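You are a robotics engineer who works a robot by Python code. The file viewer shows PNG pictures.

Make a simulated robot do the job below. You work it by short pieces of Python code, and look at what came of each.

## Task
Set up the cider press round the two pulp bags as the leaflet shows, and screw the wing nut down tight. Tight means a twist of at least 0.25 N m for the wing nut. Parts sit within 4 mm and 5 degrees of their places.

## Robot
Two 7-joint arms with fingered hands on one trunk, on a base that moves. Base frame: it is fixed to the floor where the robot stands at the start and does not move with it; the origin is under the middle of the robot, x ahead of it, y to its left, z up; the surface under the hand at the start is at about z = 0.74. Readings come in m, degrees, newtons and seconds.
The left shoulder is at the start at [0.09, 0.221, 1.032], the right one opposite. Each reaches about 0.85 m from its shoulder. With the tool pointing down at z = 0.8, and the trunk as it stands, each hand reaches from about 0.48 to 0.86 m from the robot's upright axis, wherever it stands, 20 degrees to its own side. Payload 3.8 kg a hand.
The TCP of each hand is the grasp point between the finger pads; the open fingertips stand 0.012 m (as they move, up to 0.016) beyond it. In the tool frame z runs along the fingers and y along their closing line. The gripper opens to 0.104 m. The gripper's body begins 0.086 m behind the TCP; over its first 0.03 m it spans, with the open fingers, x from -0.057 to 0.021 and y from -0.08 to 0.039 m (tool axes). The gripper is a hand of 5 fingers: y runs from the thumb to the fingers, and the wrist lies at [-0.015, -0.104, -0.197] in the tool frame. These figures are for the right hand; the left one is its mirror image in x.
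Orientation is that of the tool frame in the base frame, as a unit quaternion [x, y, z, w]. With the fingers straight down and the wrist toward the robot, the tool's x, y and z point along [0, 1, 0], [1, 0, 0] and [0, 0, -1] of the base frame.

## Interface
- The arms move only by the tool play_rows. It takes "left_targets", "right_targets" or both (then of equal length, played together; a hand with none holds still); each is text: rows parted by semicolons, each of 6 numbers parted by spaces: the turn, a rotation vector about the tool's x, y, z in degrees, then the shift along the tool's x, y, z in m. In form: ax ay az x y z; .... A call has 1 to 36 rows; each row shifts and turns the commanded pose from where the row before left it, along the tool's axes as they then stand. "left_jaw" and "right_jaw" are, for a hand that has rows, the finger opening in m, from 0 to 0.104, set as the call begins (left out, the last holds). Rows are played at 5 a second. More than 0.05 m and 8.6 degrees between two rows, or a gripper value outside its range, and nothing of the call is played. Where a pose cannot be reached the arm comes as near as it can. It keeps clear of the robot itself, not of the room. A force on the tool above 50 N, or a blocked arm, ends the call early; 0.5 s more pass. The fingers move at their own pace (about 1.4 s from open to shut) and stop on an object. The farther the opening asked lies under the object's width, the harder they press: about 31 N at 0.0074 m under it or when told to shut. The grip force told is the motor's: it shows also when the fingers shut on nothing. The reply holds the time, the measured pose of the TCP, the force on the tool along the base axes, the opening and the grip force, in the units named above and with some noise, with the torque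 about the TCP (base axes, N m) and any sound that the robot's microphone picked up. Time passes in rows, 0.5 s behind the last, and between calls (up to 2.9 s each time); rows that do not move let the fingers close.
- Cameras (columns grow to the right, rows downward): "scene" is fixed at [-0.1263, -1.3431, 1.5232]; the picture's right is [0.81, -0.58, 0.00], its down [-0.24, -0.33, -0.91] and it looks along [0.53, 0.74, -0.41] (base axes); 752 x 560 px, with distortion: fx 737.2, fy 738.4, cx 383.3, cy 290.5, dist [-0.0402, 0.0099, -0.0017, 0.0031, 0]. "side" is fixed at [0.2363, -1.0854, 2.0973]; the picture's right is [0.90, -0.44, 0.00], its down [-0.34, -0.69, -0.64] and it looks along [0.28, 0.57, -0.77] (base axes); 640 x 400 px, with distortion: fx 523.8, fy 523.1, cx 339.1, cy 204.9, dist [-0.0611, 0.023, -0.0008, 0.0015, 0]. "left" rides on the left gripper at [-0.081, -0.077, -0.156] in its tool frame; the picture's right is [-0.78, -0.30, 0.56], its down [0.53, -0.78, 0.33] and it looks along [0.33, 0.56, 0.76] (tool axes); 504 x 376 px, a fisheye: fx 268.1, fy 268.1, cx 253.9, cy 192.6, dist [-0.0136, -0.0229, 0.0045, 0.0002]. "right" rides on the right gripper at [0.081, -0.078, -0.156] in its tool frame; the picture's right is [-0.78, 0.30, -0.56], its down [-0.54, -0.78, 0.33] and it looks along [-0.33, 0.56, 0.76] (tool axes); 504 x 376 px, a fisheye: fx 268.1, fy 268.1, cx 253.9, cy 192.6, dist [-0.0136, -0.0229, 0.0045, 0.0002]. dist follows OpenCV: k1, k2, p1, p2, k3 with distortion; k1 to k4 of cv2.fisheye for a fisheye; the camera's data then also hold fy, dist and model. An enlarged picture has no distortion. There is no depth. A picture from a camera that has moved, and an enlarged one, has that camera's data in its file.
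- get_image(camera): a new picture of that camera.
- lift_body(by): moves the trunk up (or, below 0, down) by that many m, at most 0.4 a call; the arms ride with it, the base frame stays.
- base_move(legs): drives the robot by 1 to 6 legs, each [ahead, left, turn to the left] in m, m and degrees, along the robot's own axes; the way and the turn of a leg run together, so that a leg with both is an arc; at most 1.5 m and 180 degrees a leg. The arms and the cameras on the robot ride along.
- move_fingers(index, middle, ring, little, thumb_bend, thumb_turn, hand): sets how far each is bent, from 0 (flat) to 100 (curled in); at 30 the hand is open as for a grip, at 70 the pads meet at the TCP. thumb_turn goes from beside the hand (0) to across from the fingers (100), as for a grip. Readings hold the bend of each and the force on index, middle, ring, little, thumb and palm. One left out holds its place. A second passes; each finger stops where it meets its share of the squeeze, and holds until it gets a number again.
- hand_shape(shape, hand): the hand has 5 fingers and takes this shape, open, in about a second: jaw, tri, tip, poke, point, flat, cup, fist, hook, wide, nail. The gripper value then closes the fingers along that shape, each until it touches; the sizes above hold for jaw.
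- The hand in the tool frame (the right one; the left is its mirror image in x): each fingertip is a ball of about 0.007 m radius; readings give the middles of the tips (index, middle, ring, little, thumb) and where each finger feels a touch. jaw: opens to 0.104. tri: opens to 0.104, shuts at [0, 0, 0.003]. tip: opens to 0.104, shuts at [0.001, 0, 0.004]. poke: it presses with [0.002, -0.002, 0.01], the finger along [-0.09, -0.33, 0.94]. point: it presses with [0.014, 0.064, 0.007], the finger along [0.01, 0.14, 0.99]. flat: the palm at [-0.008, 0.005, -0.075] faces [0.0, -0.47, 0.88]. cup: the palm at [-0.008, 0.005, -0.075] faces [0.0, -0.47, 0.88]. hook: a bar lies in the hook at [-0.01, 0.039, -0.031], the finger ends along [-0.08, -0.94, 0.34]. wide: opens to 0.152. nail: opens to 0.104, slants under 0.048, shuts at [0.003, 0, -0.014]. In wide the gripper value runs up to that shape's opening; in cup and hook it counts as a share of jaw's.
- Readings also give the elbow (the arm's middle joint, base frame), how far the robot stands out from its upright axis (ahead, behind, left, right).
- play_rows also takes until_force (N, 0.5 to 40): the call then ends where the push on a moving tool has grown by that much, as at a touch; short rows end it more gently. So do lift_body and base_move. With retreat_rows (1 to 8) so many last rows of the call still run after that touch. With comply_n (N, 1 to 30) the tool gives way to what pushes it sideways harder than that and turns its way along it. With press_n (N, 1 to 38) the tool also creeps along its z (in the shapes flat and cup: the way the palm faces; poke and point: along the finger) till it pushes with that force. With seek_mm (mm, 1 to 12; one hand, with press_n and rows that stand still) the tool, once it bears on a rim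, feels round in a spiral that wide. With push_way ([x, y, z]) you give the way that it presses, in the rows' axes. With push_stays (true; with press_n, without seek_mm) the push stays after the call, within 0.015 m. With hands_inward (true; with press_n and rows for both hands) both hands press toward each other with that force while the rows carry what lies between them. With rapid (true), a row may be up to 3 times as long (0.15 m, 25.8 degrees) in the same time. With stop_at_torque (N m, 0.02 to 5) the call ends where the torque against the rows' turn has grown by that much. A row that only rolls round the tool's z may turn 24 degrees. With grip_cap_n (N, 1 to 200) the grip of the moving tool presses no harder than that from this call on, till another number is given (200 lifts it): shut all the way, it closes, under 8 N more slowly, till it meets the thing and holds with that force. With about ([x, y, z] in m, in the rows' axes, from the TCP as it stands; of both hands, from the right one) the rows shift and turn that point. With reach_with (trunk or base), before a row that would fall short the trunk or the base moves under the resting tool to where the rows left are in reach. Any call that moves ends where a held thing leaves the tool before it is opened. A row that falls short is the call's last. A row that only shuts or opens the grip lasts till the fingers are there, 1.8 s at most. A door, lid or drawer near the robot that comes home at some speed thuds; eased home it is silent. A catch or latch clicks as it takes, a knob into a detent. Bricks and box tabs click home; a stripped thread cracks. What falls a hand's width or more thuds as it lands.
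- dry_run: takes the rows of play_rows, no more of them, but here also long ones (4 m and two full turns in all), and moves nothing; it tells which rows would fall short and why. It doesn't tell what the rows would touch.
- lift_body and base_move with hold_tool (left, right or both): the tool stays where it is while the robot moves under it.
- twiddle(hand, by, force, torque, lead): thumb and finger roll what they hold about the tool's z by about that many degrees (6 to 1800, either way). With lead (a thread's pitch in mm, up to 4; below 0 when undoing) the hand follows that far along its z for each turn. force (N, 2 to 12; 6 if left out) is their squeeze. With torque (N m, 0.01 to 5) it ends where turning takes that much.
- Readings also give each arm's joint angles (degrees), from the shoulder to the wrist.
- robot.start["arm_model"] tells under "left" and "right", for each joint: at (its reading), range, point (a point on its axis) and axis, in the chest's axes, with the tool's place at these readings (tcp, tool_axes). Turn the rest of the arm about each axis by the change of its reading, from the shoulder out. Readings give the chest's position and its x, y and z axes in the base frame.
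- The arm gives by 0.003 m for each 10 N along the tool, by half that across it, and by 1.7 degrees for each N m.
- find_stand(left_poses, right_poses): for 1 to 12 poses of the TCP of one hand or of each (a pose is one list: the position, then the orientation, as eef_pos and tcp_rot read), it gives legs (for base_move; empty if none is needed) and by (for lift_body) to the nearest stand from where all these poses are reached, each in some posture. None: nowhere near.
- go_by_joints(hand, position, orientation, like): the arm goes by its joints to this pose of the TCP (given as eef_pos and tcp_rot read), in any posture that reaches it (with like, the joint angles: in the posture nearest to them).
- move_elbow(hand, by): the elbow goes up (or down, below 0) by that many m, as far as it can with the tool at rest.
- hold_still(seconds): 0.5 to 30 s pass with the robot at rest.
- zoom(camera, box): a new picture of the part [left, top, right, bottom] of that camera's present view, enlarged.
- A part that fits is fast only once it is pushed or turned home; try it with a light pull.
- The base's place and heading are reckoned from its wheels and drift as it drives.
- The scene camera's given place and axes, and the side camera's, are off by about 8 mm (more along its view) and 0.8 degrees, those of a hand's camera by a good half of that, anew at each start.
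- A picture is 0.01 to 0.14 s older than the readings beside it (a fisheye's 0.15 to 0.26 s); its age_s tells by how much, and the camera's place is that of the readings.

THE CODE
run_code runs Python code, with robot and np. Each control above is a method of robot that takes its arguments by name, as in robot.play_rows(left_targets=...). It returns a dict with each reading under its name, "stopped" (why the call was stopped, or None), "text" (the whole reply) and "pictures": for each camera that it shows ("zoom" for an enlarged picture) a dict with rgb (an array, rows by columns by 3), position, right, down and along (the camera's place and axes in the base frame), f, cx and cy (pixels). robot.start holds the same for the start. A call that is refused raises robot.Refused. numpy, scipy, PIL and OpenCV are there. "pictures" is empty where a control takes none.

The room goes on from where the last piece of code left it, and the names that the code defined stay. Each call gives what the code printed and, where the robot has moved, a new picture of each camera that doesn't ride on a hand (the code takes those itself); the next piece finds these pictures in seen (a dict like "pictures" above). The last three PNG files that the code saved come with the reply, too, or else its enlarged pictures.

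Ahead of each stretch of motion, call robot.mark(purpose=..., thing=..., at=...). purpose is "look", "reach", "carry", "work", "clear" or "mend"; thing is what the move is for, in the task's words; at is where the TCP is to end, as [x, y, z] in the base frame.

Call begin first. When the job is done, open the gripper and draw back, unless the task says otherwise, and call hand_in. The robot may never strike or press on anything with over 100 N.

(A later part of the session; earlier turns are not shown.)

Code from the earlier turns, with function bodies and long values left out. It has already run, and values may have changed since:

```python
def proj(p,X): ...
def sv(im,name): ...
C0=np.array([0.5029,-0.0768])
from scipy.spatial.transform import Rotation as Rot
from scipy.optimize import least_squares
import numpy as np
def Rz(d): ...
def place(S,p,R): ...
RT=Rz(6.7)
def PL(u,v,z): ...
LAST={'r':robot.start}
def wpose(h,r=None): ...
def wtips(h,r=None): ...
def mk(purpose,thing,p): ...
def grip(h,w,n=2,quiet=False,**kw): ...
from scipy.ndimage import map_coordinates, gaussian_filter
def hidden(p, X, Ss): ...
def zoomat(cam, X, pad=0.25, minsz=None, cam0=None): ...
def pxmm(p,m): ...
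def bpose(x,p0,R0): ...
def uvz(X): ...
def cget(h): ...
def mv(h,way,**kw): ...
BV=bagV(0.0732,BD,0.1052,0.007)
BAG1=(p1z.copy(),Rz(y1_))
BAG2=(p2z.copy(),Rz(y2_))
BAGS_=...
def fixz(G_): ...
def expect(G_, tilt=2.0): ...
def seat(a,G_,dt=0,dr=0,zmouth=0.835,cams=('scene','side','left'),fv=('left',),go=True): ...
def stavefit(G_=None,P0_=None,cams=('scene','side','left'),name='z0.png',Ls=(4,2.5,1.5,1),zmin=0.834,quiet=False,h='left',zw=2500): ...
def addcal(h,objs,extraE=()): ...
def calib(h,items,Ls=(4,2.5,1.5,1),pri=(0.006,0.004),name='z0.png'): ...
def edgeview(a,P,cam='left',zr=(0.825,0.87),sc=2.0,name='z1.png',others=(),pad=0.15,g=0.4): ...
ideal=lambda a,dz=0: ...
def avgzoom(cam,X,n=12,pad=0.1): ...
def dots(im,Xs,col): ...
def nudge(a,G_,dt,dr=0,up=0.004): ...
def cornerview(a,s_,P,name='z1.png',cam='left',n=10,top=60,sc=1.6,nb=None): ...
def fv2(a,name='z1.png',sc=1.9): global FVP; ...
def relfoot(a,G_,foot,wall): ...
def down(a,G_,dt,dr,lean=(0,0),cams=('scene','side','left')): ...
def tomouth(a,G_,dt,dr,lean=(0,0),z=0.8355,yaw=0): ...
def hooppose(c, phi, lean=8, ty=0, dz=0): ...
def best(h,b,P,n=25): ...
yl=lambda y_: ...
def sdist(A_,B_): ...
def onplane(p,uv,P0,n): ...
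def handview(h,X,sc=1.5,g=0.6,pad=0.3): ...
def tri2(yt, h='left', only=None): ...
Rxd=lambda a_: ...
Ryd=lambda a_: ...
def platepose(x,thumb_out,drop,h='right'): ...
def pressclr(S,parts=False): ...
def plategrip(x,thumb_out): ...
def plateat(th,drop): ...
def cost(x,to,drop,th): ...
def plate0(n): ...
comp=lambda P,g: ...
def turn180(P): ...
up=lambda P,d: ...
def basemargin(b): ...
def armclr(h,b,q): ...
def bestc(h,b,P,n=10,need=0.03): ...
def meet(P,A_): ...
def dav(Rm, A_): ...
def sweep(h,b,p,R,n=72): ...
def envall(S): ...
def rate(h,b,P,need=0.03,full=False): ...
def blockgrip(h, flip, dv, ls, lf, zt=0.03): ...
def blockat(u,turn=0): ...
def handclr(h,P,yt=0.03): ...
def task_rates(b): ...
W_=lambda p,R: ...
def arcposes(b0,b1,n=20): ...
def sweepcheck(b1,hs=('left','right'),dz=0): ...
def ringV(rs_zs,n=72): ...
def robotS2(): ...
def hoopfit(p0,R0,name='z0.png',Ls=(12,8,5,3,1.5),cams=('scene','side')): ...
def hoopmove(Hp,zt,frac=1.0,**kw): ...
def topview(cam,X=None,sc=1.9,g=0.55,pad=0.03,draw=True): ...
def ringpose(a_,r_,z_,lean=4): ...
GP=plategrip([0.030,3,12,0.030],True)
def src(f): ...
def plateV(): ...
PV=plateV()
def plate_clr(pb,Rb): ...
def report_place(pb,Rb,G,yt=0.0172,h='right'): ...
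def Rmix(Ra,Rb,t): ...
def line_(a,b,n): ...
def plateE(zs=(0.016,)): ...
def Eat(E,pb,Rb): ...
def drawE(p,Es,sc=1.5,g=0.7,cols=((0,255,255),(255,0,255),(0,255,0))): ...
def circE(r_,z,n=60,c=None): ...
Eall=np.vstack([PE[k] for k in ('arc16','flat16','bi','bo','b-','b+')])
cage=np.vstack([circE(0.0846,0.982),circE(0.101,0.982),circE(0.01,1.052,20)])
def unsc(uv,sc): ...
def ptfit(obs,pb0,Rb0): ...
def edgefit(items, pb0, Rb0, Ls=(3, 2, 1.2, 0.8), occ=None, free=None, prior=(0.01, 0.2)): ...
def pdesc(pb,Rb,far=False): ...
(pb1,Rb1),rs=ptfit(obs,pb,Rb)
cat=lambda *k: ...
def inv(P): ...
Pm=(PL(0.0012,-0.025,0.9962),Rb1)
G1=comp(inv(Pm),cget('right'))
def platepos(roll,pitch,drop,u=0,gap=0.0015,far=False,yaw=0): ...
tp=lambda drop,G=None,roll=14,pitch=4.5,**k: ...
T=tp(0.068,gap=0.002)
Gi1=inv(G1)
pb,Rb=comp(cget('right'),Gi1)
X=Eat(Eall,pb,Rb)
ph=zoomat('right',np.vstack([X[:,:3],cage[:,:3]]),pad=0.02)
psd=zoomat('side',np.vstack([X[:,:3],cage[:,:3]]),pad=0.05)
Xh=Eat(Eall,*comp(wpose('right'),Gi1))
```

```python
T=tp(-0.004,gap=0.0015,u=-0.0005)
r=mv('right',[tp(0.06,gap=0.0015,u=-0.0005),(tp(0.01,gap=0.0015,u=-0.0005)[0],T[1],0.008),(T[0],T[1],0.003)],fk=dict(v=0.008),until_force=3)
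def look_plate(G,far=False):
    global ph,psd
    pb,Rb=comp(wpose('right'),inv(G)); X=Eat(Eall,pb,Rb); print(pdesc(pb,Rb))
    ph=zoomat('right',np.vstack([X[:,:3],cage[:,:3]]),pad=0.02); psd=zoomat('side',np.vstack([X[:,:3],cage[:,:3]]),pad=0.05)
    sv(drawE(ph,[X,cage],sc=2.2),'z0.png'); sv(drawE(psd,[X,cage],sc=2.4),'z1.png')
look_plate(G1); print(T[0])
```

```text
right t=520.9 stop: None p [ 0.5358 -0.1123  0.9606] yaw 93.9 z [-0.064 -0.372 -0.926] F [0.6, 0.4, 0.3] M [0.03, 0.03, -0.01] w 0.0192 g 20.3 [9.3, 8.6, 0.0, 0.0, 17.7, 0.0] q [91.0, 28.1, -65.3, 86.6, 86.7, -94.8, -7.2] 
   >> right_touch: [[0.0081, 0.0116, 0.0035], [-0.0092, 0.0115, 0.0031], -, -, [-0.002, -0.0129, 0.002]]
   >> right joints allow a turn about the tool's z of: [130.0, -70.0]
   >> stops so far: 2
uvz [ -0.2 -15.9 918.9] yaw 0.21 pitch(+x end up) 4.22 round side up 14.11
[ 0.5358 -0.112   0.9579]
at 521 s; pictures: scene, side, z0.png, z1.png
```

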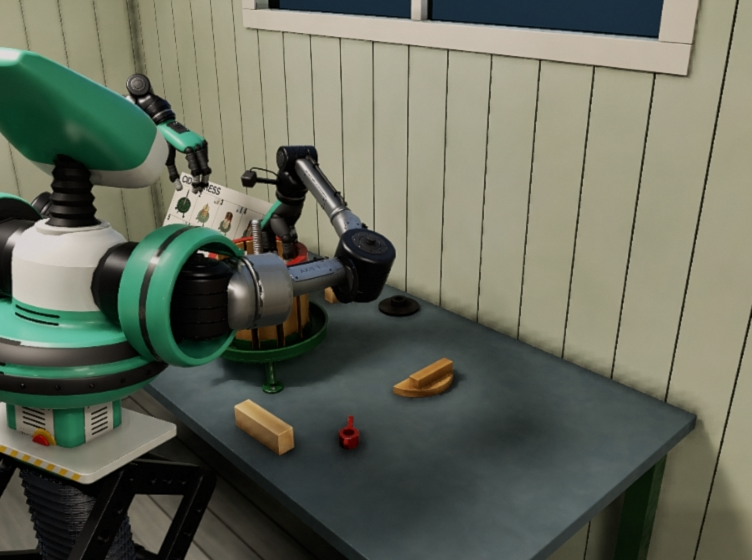

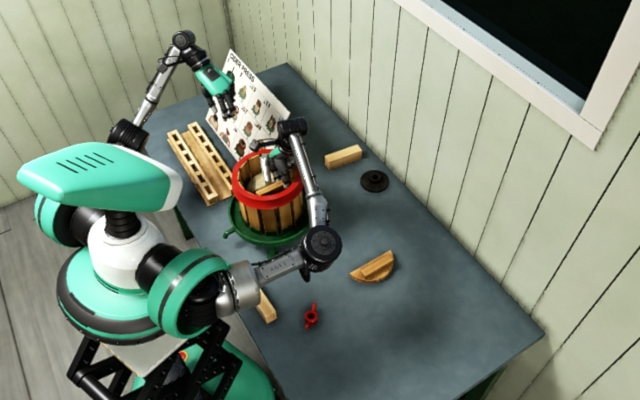

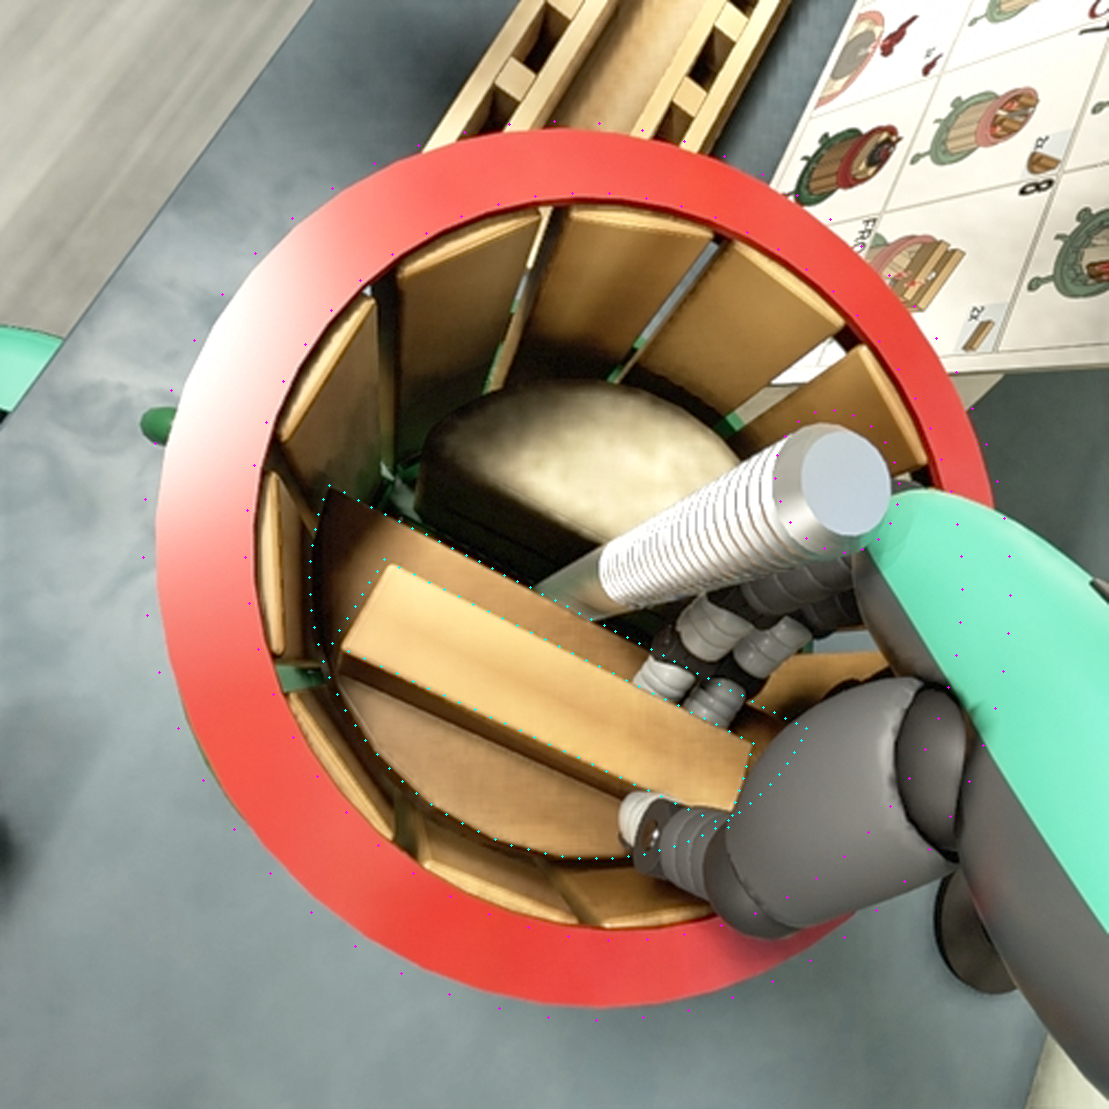

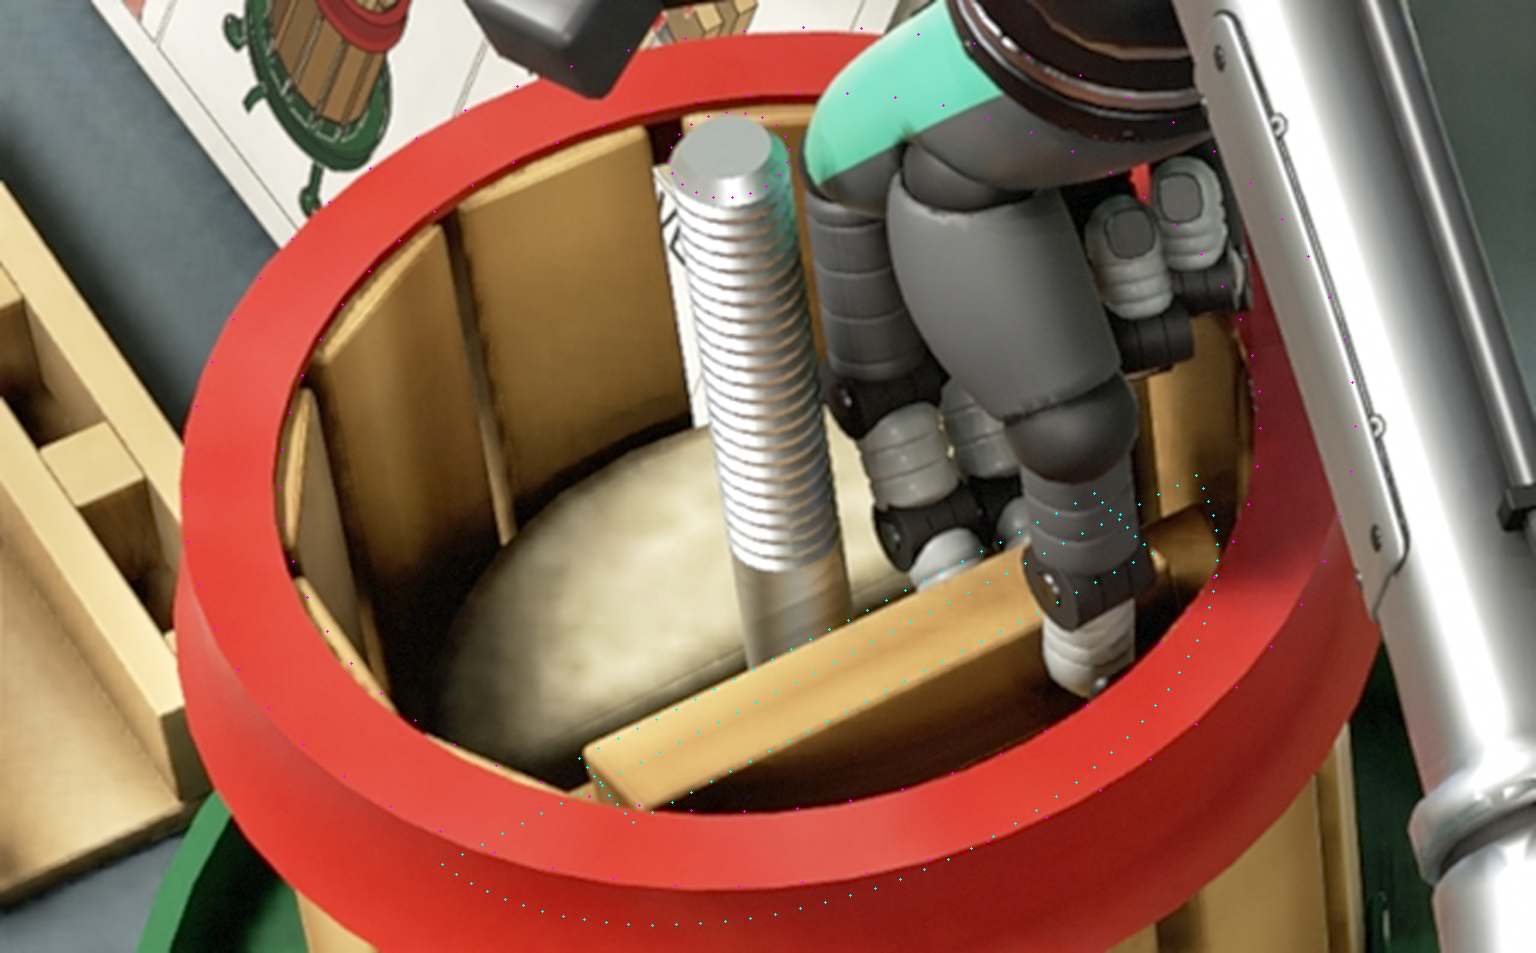

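```python
mk('clear','half plate',cget('right')[0])
r=grip('right',0.029,n=3)
Pseat=(PL(0,-0.012,0.915),RT)
def look_at(Ps,Es=None,hand='right'):
    global ph,psd
    X=np.vstack([Eat(Eall if Es is None else Es,*P) for P in Ps])
    ph=zoomat(hand,np.vstack([X[:,:3],cage[:,:3]]),pad=0.02); psd=zoomat('side',np.vstack([X[:,:3],cage[:,:3]]),pad=0.05)
    if ph is not None: sv(drawE(ph,[X,cage],sc=2.2),'z0.png')
    sv(drawE(psd,[X,cage],sc=2.4),'z1.png')
look_at([Pseat])
```

```text
right t=522.6 stop: None p [ 0.5374 -0.1111  0.9578] yaw 93.9 z [-0.064 -0.372 -0.926] F [-0.4, 0.2, 0.1] M [0.02, -0.02, -0.02] w 0.0295 g 0.0 [0.1, 0.1, 0.0, 0.0, 0.0, 0.1] q [91.0, 28.0, -65.3, 86.5, 86.6, -94.8, -7.2] 
   >> left_mean force: [-0.04, -0.12, -0.19]
   >> right_mean force: [0.28, -0.14, -0.37]
   >> right joints allow a turn about the tool's z of: [130.0, -70.0]
   >> stops so far: 2
at 523 s; pictures: scene, side, z0.png, z1.png
```

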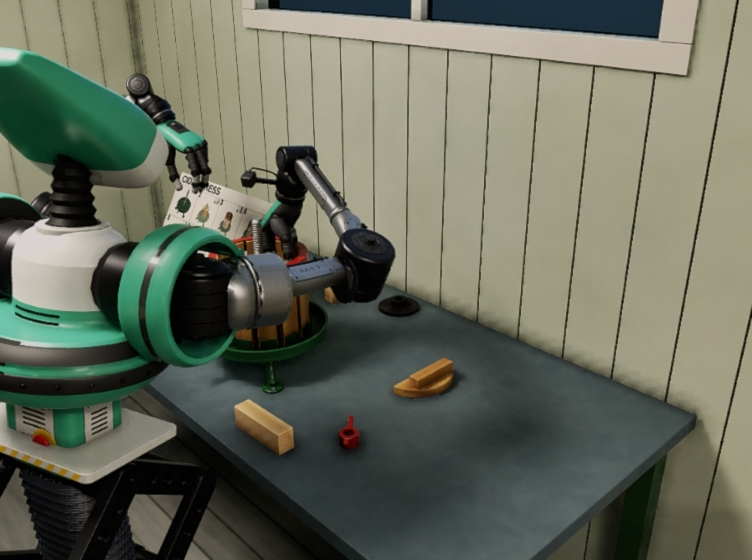

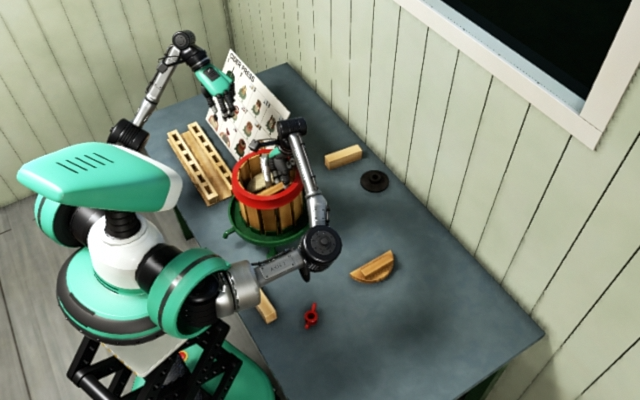

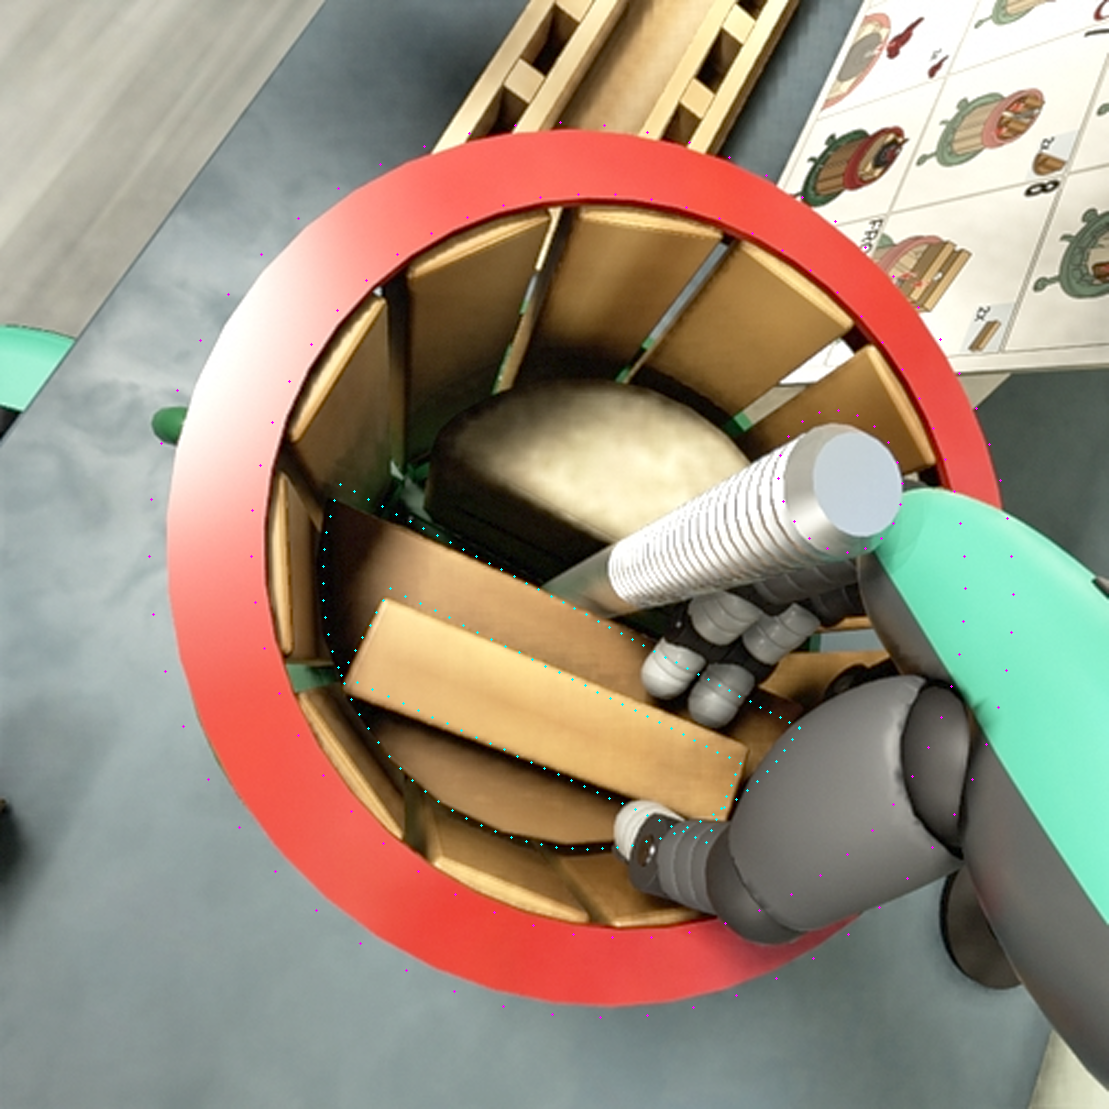

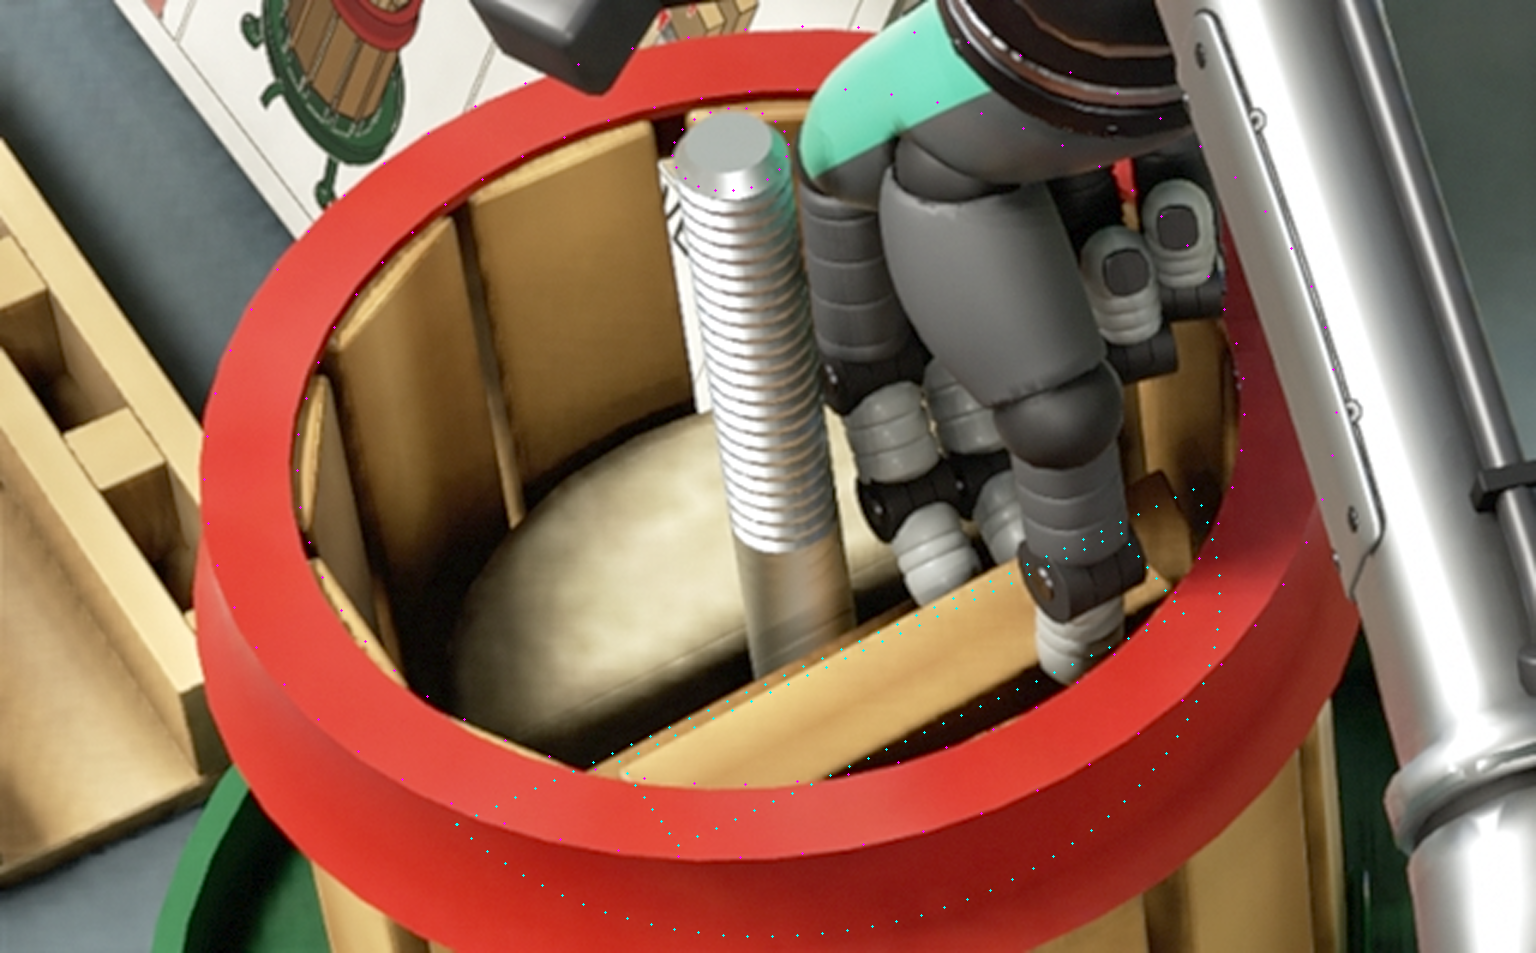

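```python
def spinlines(p,z0=0.96,z1=1.045):
    d=np.r_[C0,0]-p['position']; d[2]=0; D_=np.linalg.norm(d); d/=D_; n=np.array([-d[1],d[0],0]); s_=0.01/D_
    return np.vstack([line_(np.r_[C0,z0]+0.01*(sg*n*np.sqrt(1-s_**2)-d*s_),np.r_[C0,z1]+0.01*(sg*n*np.sqrt(1-s_**2)-d*s_),20) for sg in (1,-1)])
def fixcam(p,extra=None,occ=None,Ls=(3,2,1.2)):
    # correct a hand picture's pose on the hoop and the spindle
    c=p['position']; E=np.vstack([circE(0.0846,0.982,90),spinlines(p)]+([extra] if extra is not None else [])); E[:,:3]-=c
    (pb,Rb),st=edgefit([(p,E)],c,np.eye(3),Ls=Ls,occ=robotS2() if occ is None else occ,prior=(0.002,0.008))
    q=dict(p); q['position']=c+Rb.T@(c-pb)
    for k in ('right','down','along'): q[k]=Rb.T@p[k]
    print('cam fix mm',np.round((q['position']-c)*1e3,1),'deg',np.round(np.degrees(Rot.from_matrix(Rb.T).as_rotvec()),2),st); return q
phc=fixcam(ph)
obs=[(phc,(-0.051,-0.0205,0.038),unsc((385,599),2.2)),(phc,(-0.051,-0.0435,0.038),unsc((344,692),2.2)),(phc,(0.051,-0.0205,0.038),unsc((748,747),2.2)),(phc,(-0.076,0,0.016),unsc((336,499),2.2)),
(psd,(0.076,0,0.016),unsc((1163,469),2.4)),(psd,(-0.051,-0.0205,0.038),unsc((619,772),2.4))]
(pb1,Rb1),rs=ptfit(obs,*Pseat); print(pdesc(pb1,Rb1),rs.tolist())
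flat=lambda x: np.array([x[0],x[1],0,0,0,x[5]])
(pb4,Rb4),st=edgefit([(phc,cat('flat16','bi','bo','b-','b+'))],*Pseat,occ=robotS2(),free=flat); print('hand edges',pdesc(pb4,Rb4),st)
sv(drawE(phc,[Eat(Eall,pb4,Rb4),np.vstack([cage,spinlines(phc)])],sc=2.2,g=0.5),'z0.png'); sv(drawE(psd,[Eat(Eall,pb4,Rb4),cage],sc=2.4),'z1.png')
```

```text
cam fix mm [-6.3 -4.1  1.6] deg [ 0.84 -1.7   0.02] (99, 0.38)
uvz [ -0.9 -12.2 916.6] yaw 4.03 pitch(+x end up) 1.48 round side up 0.25 [[0.9, -0.1], [0.5, -1.1], [-1.0, 0.0], [-2.3, -0.3], [1.5, -1.2], [1.3, 0.4]]
hand edges uvz [ -3.1 -11.7 915. ] yaw 4.38 pitch(+x end up) 0.00 round side up -0.00 (67, 0.22)
at 523 s; pictures: z0.png, z1.png
```

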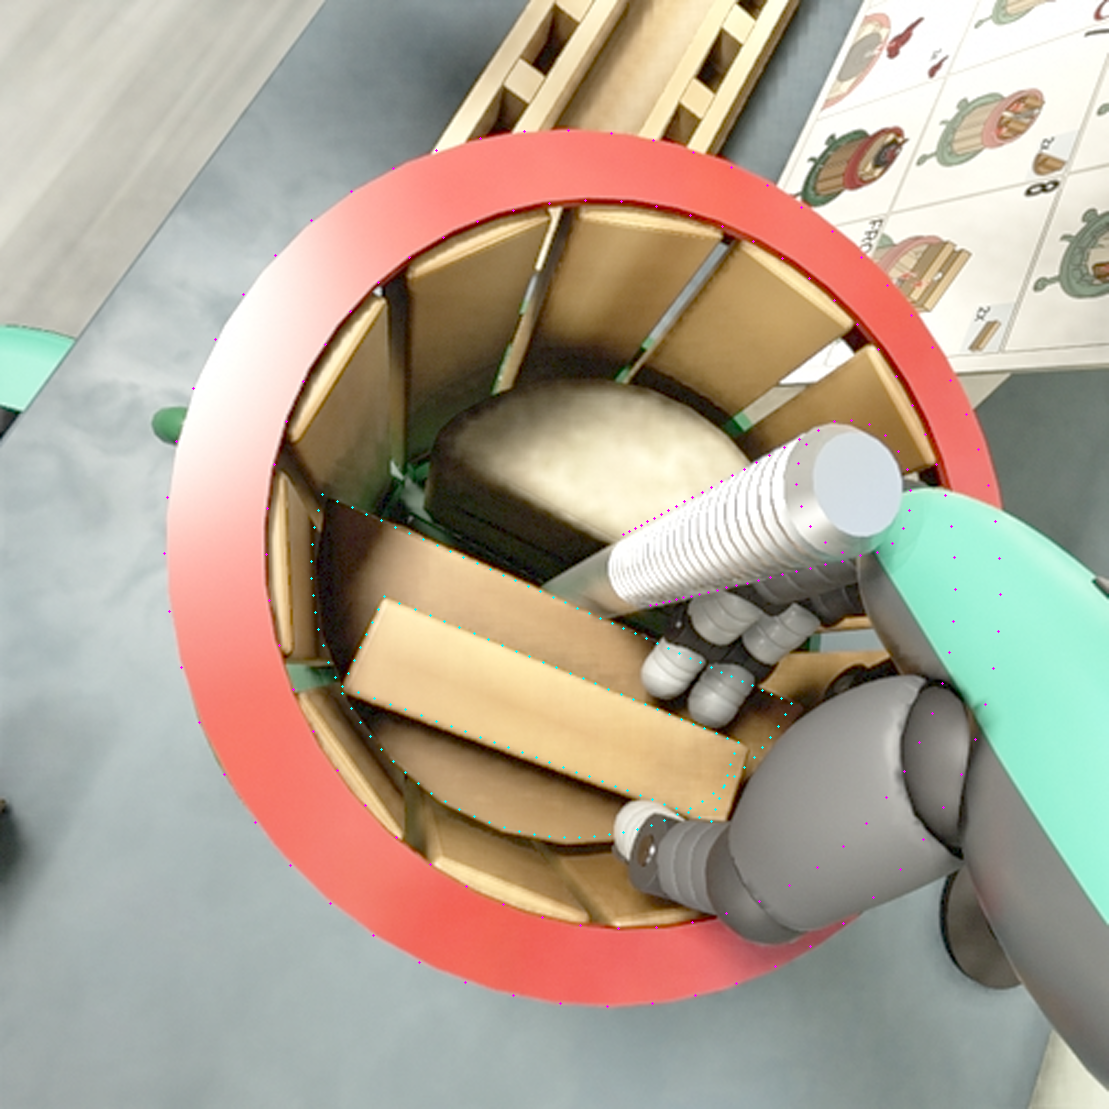

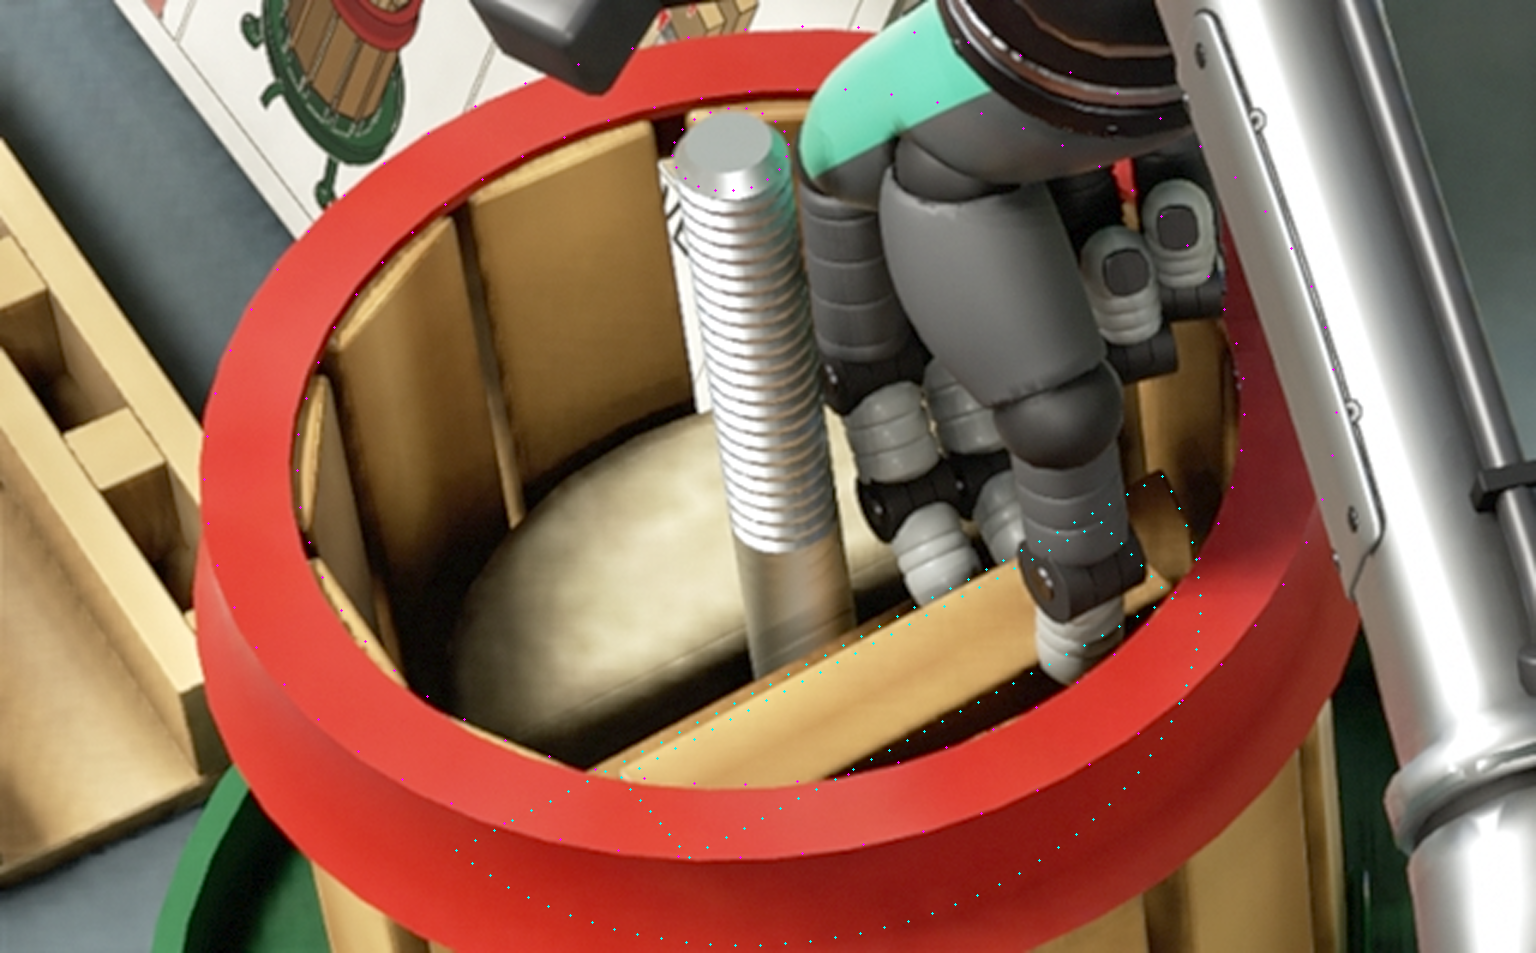

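```python
def camcorr(p,x):
    q=dict(p); Rr=Rot.from_rotvec(x[3:]).as_matrix(); q['position']=p['position']+x[:3]
    for k in ('right','down','along'): q[k]=Rr@p[k]
    return q
def edgesearch(p,W,L,occ,im=None,thr=0.010):
    im=gaussian_filter(np.sqrt(p['rgb'].astype(float)/255),(1,1,0)) if im is None else im
    u=proj(p,W[:,:3]); t=proj(p,W[:,:3]+W[:,3:]*1e-4)-u; t/=np.linalg.norm(t,axis=1)[:,None]; n=np.c_[-t[:,1],t[:,0]]
    k=pxmm(p,W[:,:3].mean(0)); ss=np.arange(-L*k,L*k+0.01,0.25); H,Wd=im.shape[:2]
    ok=(u[:,0]>L*k+3)&(u[:,0]<Wd-L*k-3)&(u[:,1]>L*k+3)&(u[:,1]<H-L*k-3)
    if occ is not None: ok&=~hidden(p,W[:,:3],occ)
    Q=u[:,None,None]+ss[None,:,None,None]*n[:,None,None]+np.array([-2,0,2])[None,None,:,None]*t[:,None,None]
    V=np.stack([map_coordinates(im[...,c],[Q[...,1],Q[...,0]],order=1,mode='nearest').mean(2) for c in range(3)],-1)
    g=np.linalg.norm(np.gradient(V,axis=1),axis=2)*4; j=g.argmax(1); st=g.max(1); ok&=(j>0)&(j<len(ss)-1)&(st>thr)
    return ok,(u+ss[j][:,None]*n),n,k,np.minimum(st/0.03,1)
def throughmouth(p,X,r_=0.079,z=0.982):
    c=p['position']; t=(z-c[2])/(X[:,2]-c[2]); Y=c+(X-c)*t[:,None]; return (X[:,2]>z)|(np.hypot(*(Y[:,:2]-C0).T)<r_)
OCC_SP=np.array([[*C0,z,0.011] for z in np.arange(0.9,1.046,0.006)])
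def jointfit(items,P0,free=(1,1,1,0,0,1),Ls=(3,2,1.2),camprior=(0.001,0.005),occx=None,verbose=True,mouth=True):
    # items: (picture, edges in the body frame, world edges that pin the camera or None)
    RS=robotS2(); oc=np.vstack([RS,OCC_SP]+([occx] if occx is not None else [])); x=np.zeros(6+6*len(items)); fr=np.array(free,float)
    ims=[gaussian_filter(np.sqrt(p['rgb'].astype(float)/255),(1,1,0)) for p,_,_ in items]
    def cams(x): return [camcorr(p,x[6+6*i:12+6*i]) if Wc is not None else p for i,(p,E,Wc) in enumerate(items)]
    for L in Ls:
        P=bpose(x[:6]*fr,*P0); data=[]
        for (p0,E,Wc),p,im in zip(items,cams(x),ims):
            W=Eat(E,*P); ok,q,n,k,w=edgesearch(p,W,L,oc,im)
            if mouth: ok&=throughmouth(p,W[:,:3])
            d=[E[ok],q[ok],n[ok],k,w[ok]]
            if Wc is not None: ok,q,n,k,w=edgesearch(p,Wc,L,RS if occx is None else np.vstack([RS,occx]),im); d+=[Wc[ok],q[ok],n[ok],k,w[ok]]
            data.append(d)
        def f_(x):
            P=bpose(x[:6]*fr,*P0); out=[x[:6]*1e-1]
            for i,(d,p) in enumerate(zip(data,cams(x))):
                if len(d[0]): out.append(np.sum((proj(p,d[0][:,:3]@P[1].T+P[0])-d[1])*d[2],1)/d[3]*d[4])
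                if len(d)>5 and len(d[5]): out.append(np.sum((proj(p,d[5][:,:3])-d[6])*d[7],1)/d[8]*d[9]*0.5)
                out.append(x[6+6*i:12+6*i]/np.repeat(camprior,3))
            return np.concatenate(out)
        s_=least_squares(f_,x,x_scale=np.tile([1e-3]*3+[1e-2]*3,len(items)+1),loss='soft_l1',f_scale=0.4); x=s_.x
    if verbose: print('n',[len(d[0]) for d in data],'med %.2f'%np.median(np.abs(s_.fun)),'cams',[np.round(np.r_[x[6+6*i:9+6*i]*1e3,np.degrees(x[9+6*i:12+6*i])],1).tolist() for i,it in enumerate(items) if it[2] is not None])
    return bpose(x[:6]*fr,*P0),cams(x)
def pin(p): return np.vstack([circE(0.0846,0.982,90),circE(0.101,0.982,60),spinlines(p,0.94,0.97)[::2],spinlines(p,0.99,1.045)[::2]])
Xs=Eat(Eall,*Pseat)[:,:3]; psd2=zoomat('side',Xs,pad=0.1)
for fr in ((1,1,0,0,0,1),(1,1,1,0,0,1),(1,1,1,1,1,1)):
    Pf,cs_=jointfit([(ph,cat('flat16','bi','bo','b-','b+','arc16'),pin(ph)),(psd2,cat('flat16','bi','bo','arc16'),None)],(pb4,Rb4),free=fr); print(pdesc(*Pf))
    if fr[2] and not fr[3]: sv(drawE(cs_[0],[Eat(Eall,*Pf),pin(ph)],sc=2.6,g=0.45),'z0.png'); sv(drawE(psd2,[Eat(Eall,*Pf)],sc=2.4,g=0.5),'z1.png')
Pf2,_=jointfit([(psd2,cat('flat16','bi','bo','arc16'),None)],(pb4,Rb4),free=(1,1,0,0,0,1)); print('side',pdesc(*Pf2))
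print([np.round(uvz(t)*1e3,1) for t in wtips('right')[[0,1,4]]], LAST['r']['right_bend'])
```

```text
n [112, 42] med 0.21 cams [[-1.0, 0.9, -0.1, 0.0, 0.1, 0.1]]
uvz [ -2.7  -9.8 915. ] yaw 4.23 pitch(+x end up) 0.00 round side up -0.00
n [112, 42] med 0.17 cams [[-2.4, -1.0, 2.7, -0.3, -0.3, 0.0]]
uvz [ -3.4 -12.7 918.7] yaw 4.36 pitch(+x end up) 0.00 round side up -0.00
n [115, 42] med 0.16 cams [[-2.3, -1.8, 2.3, -0.0, -0.3, 0.1]]
uvz [ -3.7 -12.5 918.9] yaw 4.56 pitch(+x end up) -0.34 round side up -0.56
n [8] med 0.00 cams []
side uvz [ -2.2 -12.7 915. ] yaw 4.88 pitch(+x end up) 0.00 round side up -0.00
[array([ 22.9, -18.9, 946.8]), array([ 39.5, -20.5, 946. ]), array([ 29.9, -60. , 963.3])] [59.0, 59.0, 97.0, 98.0, 58.0, 100.0]
at 523 s; pictures: z0.png, z1.png
```

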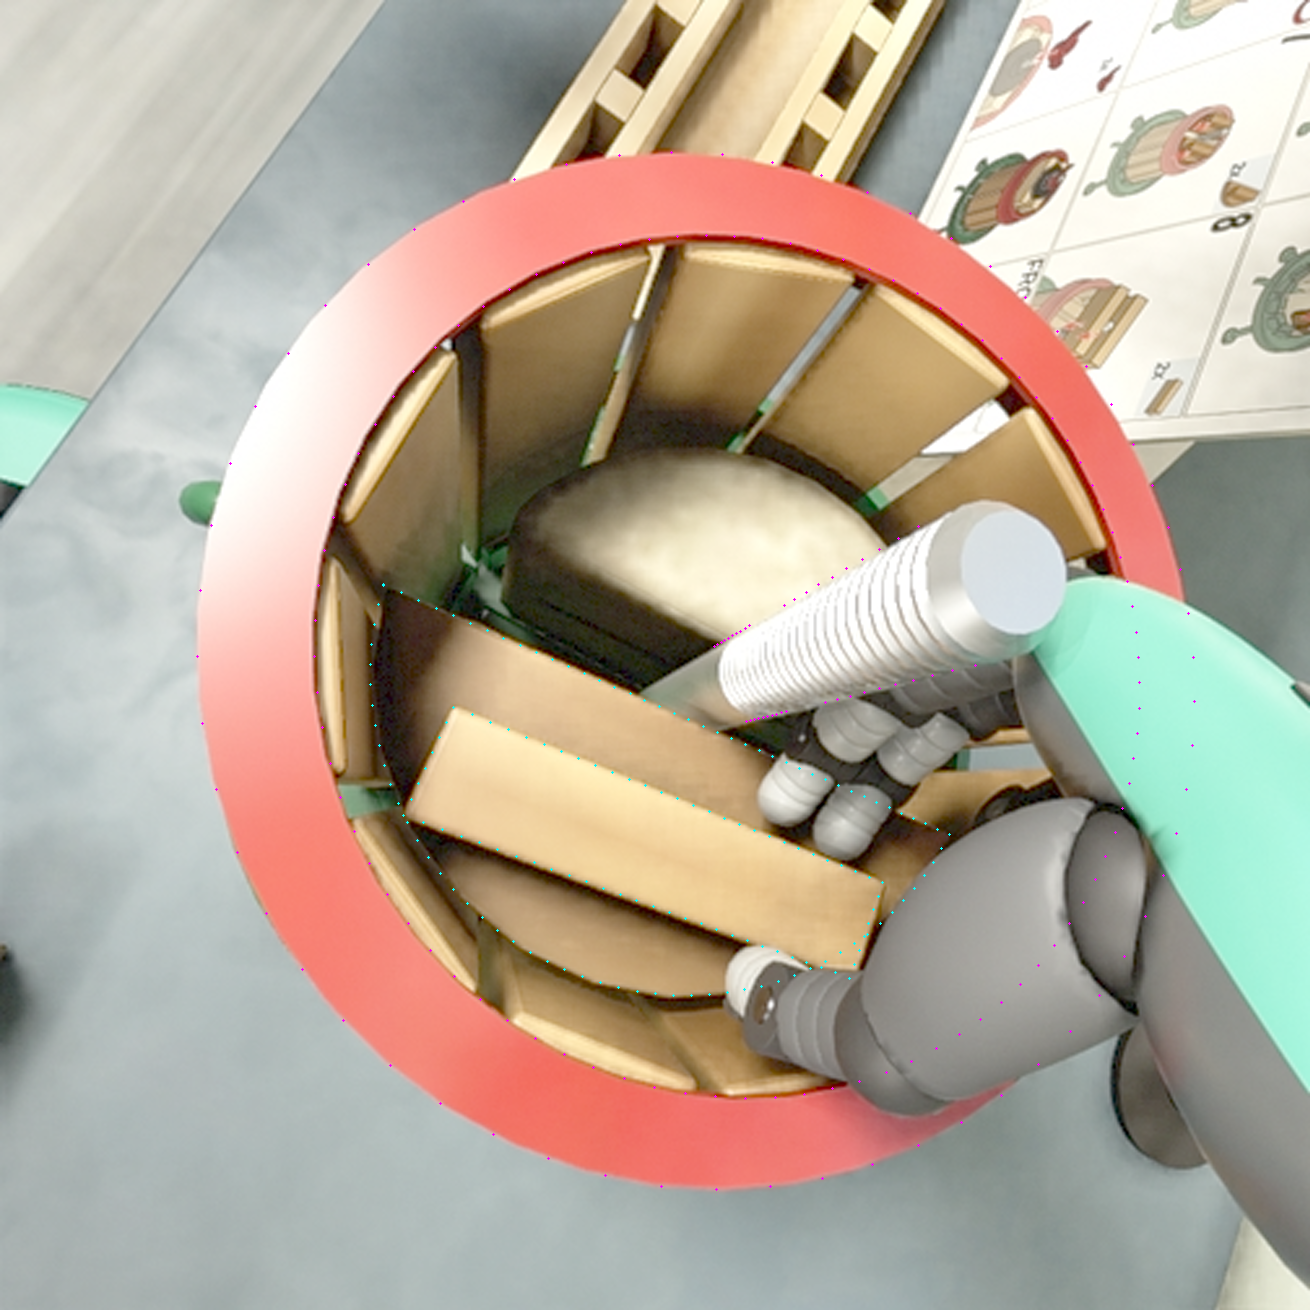

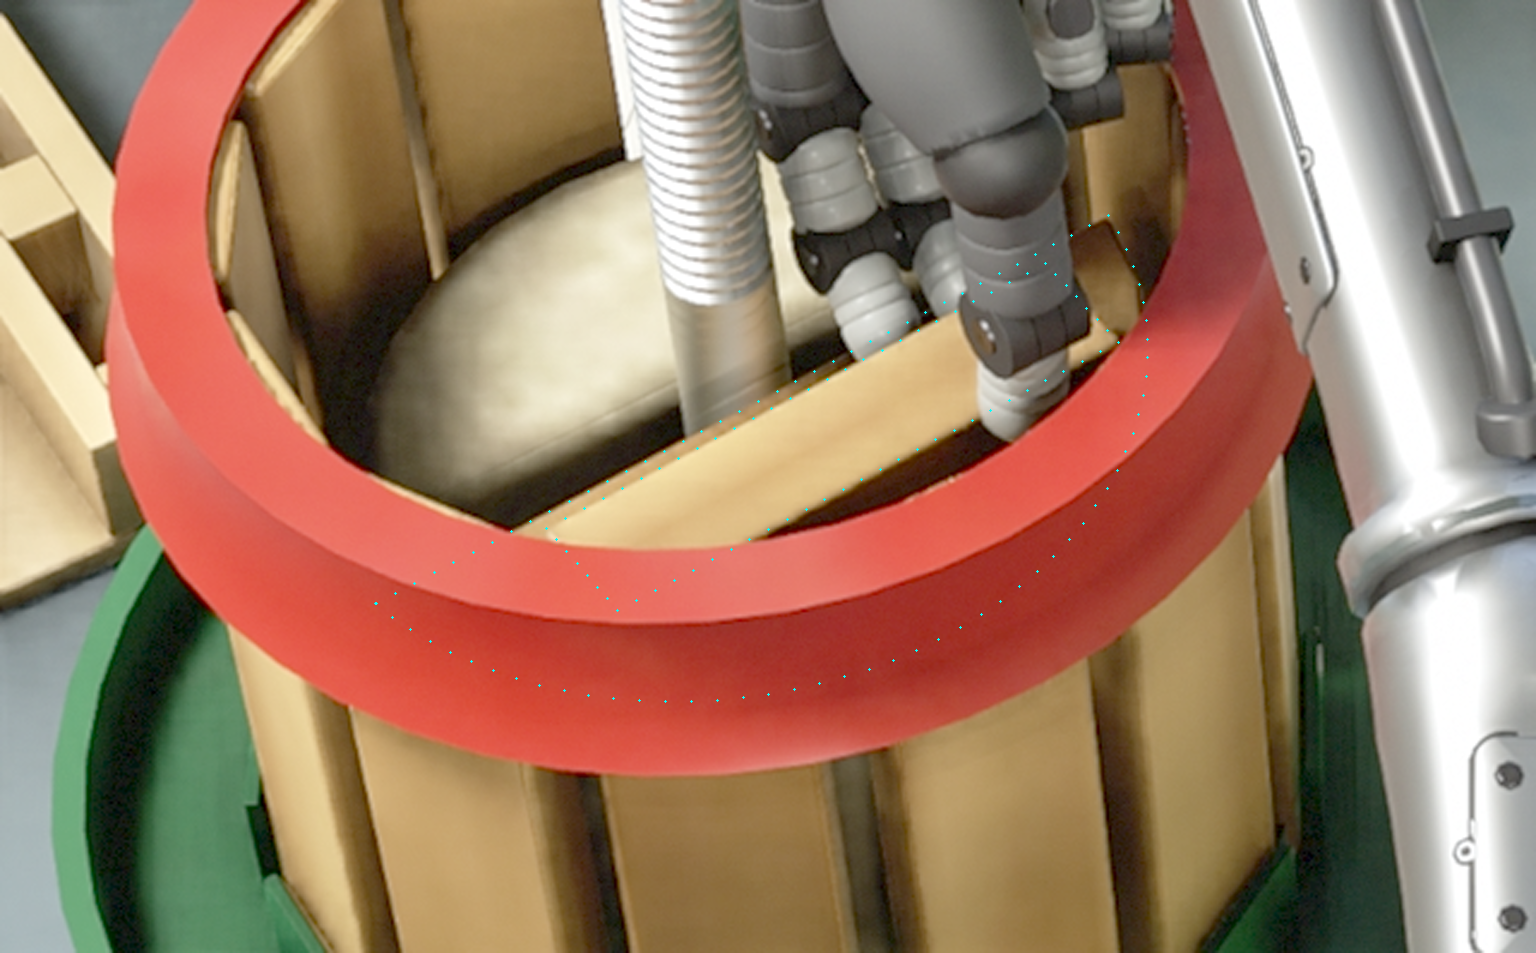

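```python
s=cget('right'); T=(s[0]+RT@[0.002,-0.0018,0.002],s[1])
print({k_:round(v_*1e3,1) for k_,v_ in pressclr(place(tri2(0.0175,'right'),*T)).items()})
mk('work','half plate',T[0])
r=mv('right',[(s[0]+RT@[0.0,0.001,0.002],s[1],0.002),(T[0],T[1],0.0012)],jaw=0.021,fk=dict(v=0.002,sig=0.3))
def plate_now(P0,hand='right',far=False,draw=True,others=[]):
    global ph,psd2
    X=Eat(Eall,*P0)[:,:3]; ph=zoomat(hand,np.vstack([X,cage[:,:3]]),pad=0.02); psd2=zoomat('side',np.vstack([X,cage[:,:3]]),pad=0.03)
    Pf,cs_=jointfit([(ph,cat('flat16','bi','bo','b-','b+','arc16'),pin(ph)),(psd2,cat('flat16','bi','bo','arc16'),None)],P0,free=(1,1,1,0,0,1),Ls=(4,3,2,1.2)); print(pdesc(*Pf))
    if draw: sv(drawE(cs_[0],[Eat(Eall,*Pf),pin(ph)],sc=2.4,g=0.45),'z0.png'); sv(drawE(psd2,[Eat(Eall,*Pf)],sc=2.4,g=0.5),'z1.png')
    return Pf
Pf=plate_now((PL(-0.001,-0.0135,0.9175),Rz(6.7+2)))
print([np.round(uvz(t)*1e3,1) for t in wtips('right')[[0,1,4]]])
```

```text
{'spin': 6.8, 'stave': 2.9, 'hoop': 5.3}
right t=524.7 stop: None p [ 0.5382 -0.1141  0.9607] yaw 93.9 z [-0.064 -0.372 -0.926] F [-0.2, 0.2, 1.4] M [-0.07, 0.0, 0.02] w 0.0168 g 2.0 [0.2, 0.7, 0.0, 0.1, 2.2, 0.1] q [91.1, 28.2, -65.1, 86.3, 86.8, -95.1, -7.5] 
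   >> right_touch: [-, [-0.0089, 0.0101, 0.0062], -, -, [0.0005, -0.011, 0.0078]]
   >> right joints allow a turn about the tool's z of: [130.0, -70.0]
   >> stops so far: 2
n [100, 34] med 0.18 cams [[-1.6, -2.9, 1.7, -0.1, -0.4, -0.0]]
uvz [ -4.2 -14.8 919.1] yaw -0.42 pitch(+x end up) 0.00 round side up -0.00
[array([ 23.2, -27.7, 952.7]), array([ 39.8, -29.1, 951.3]), array([ 29.2, -54.6, 963.5])]
at 525 s; pictures: scene, side, z0.png, z1.png
```

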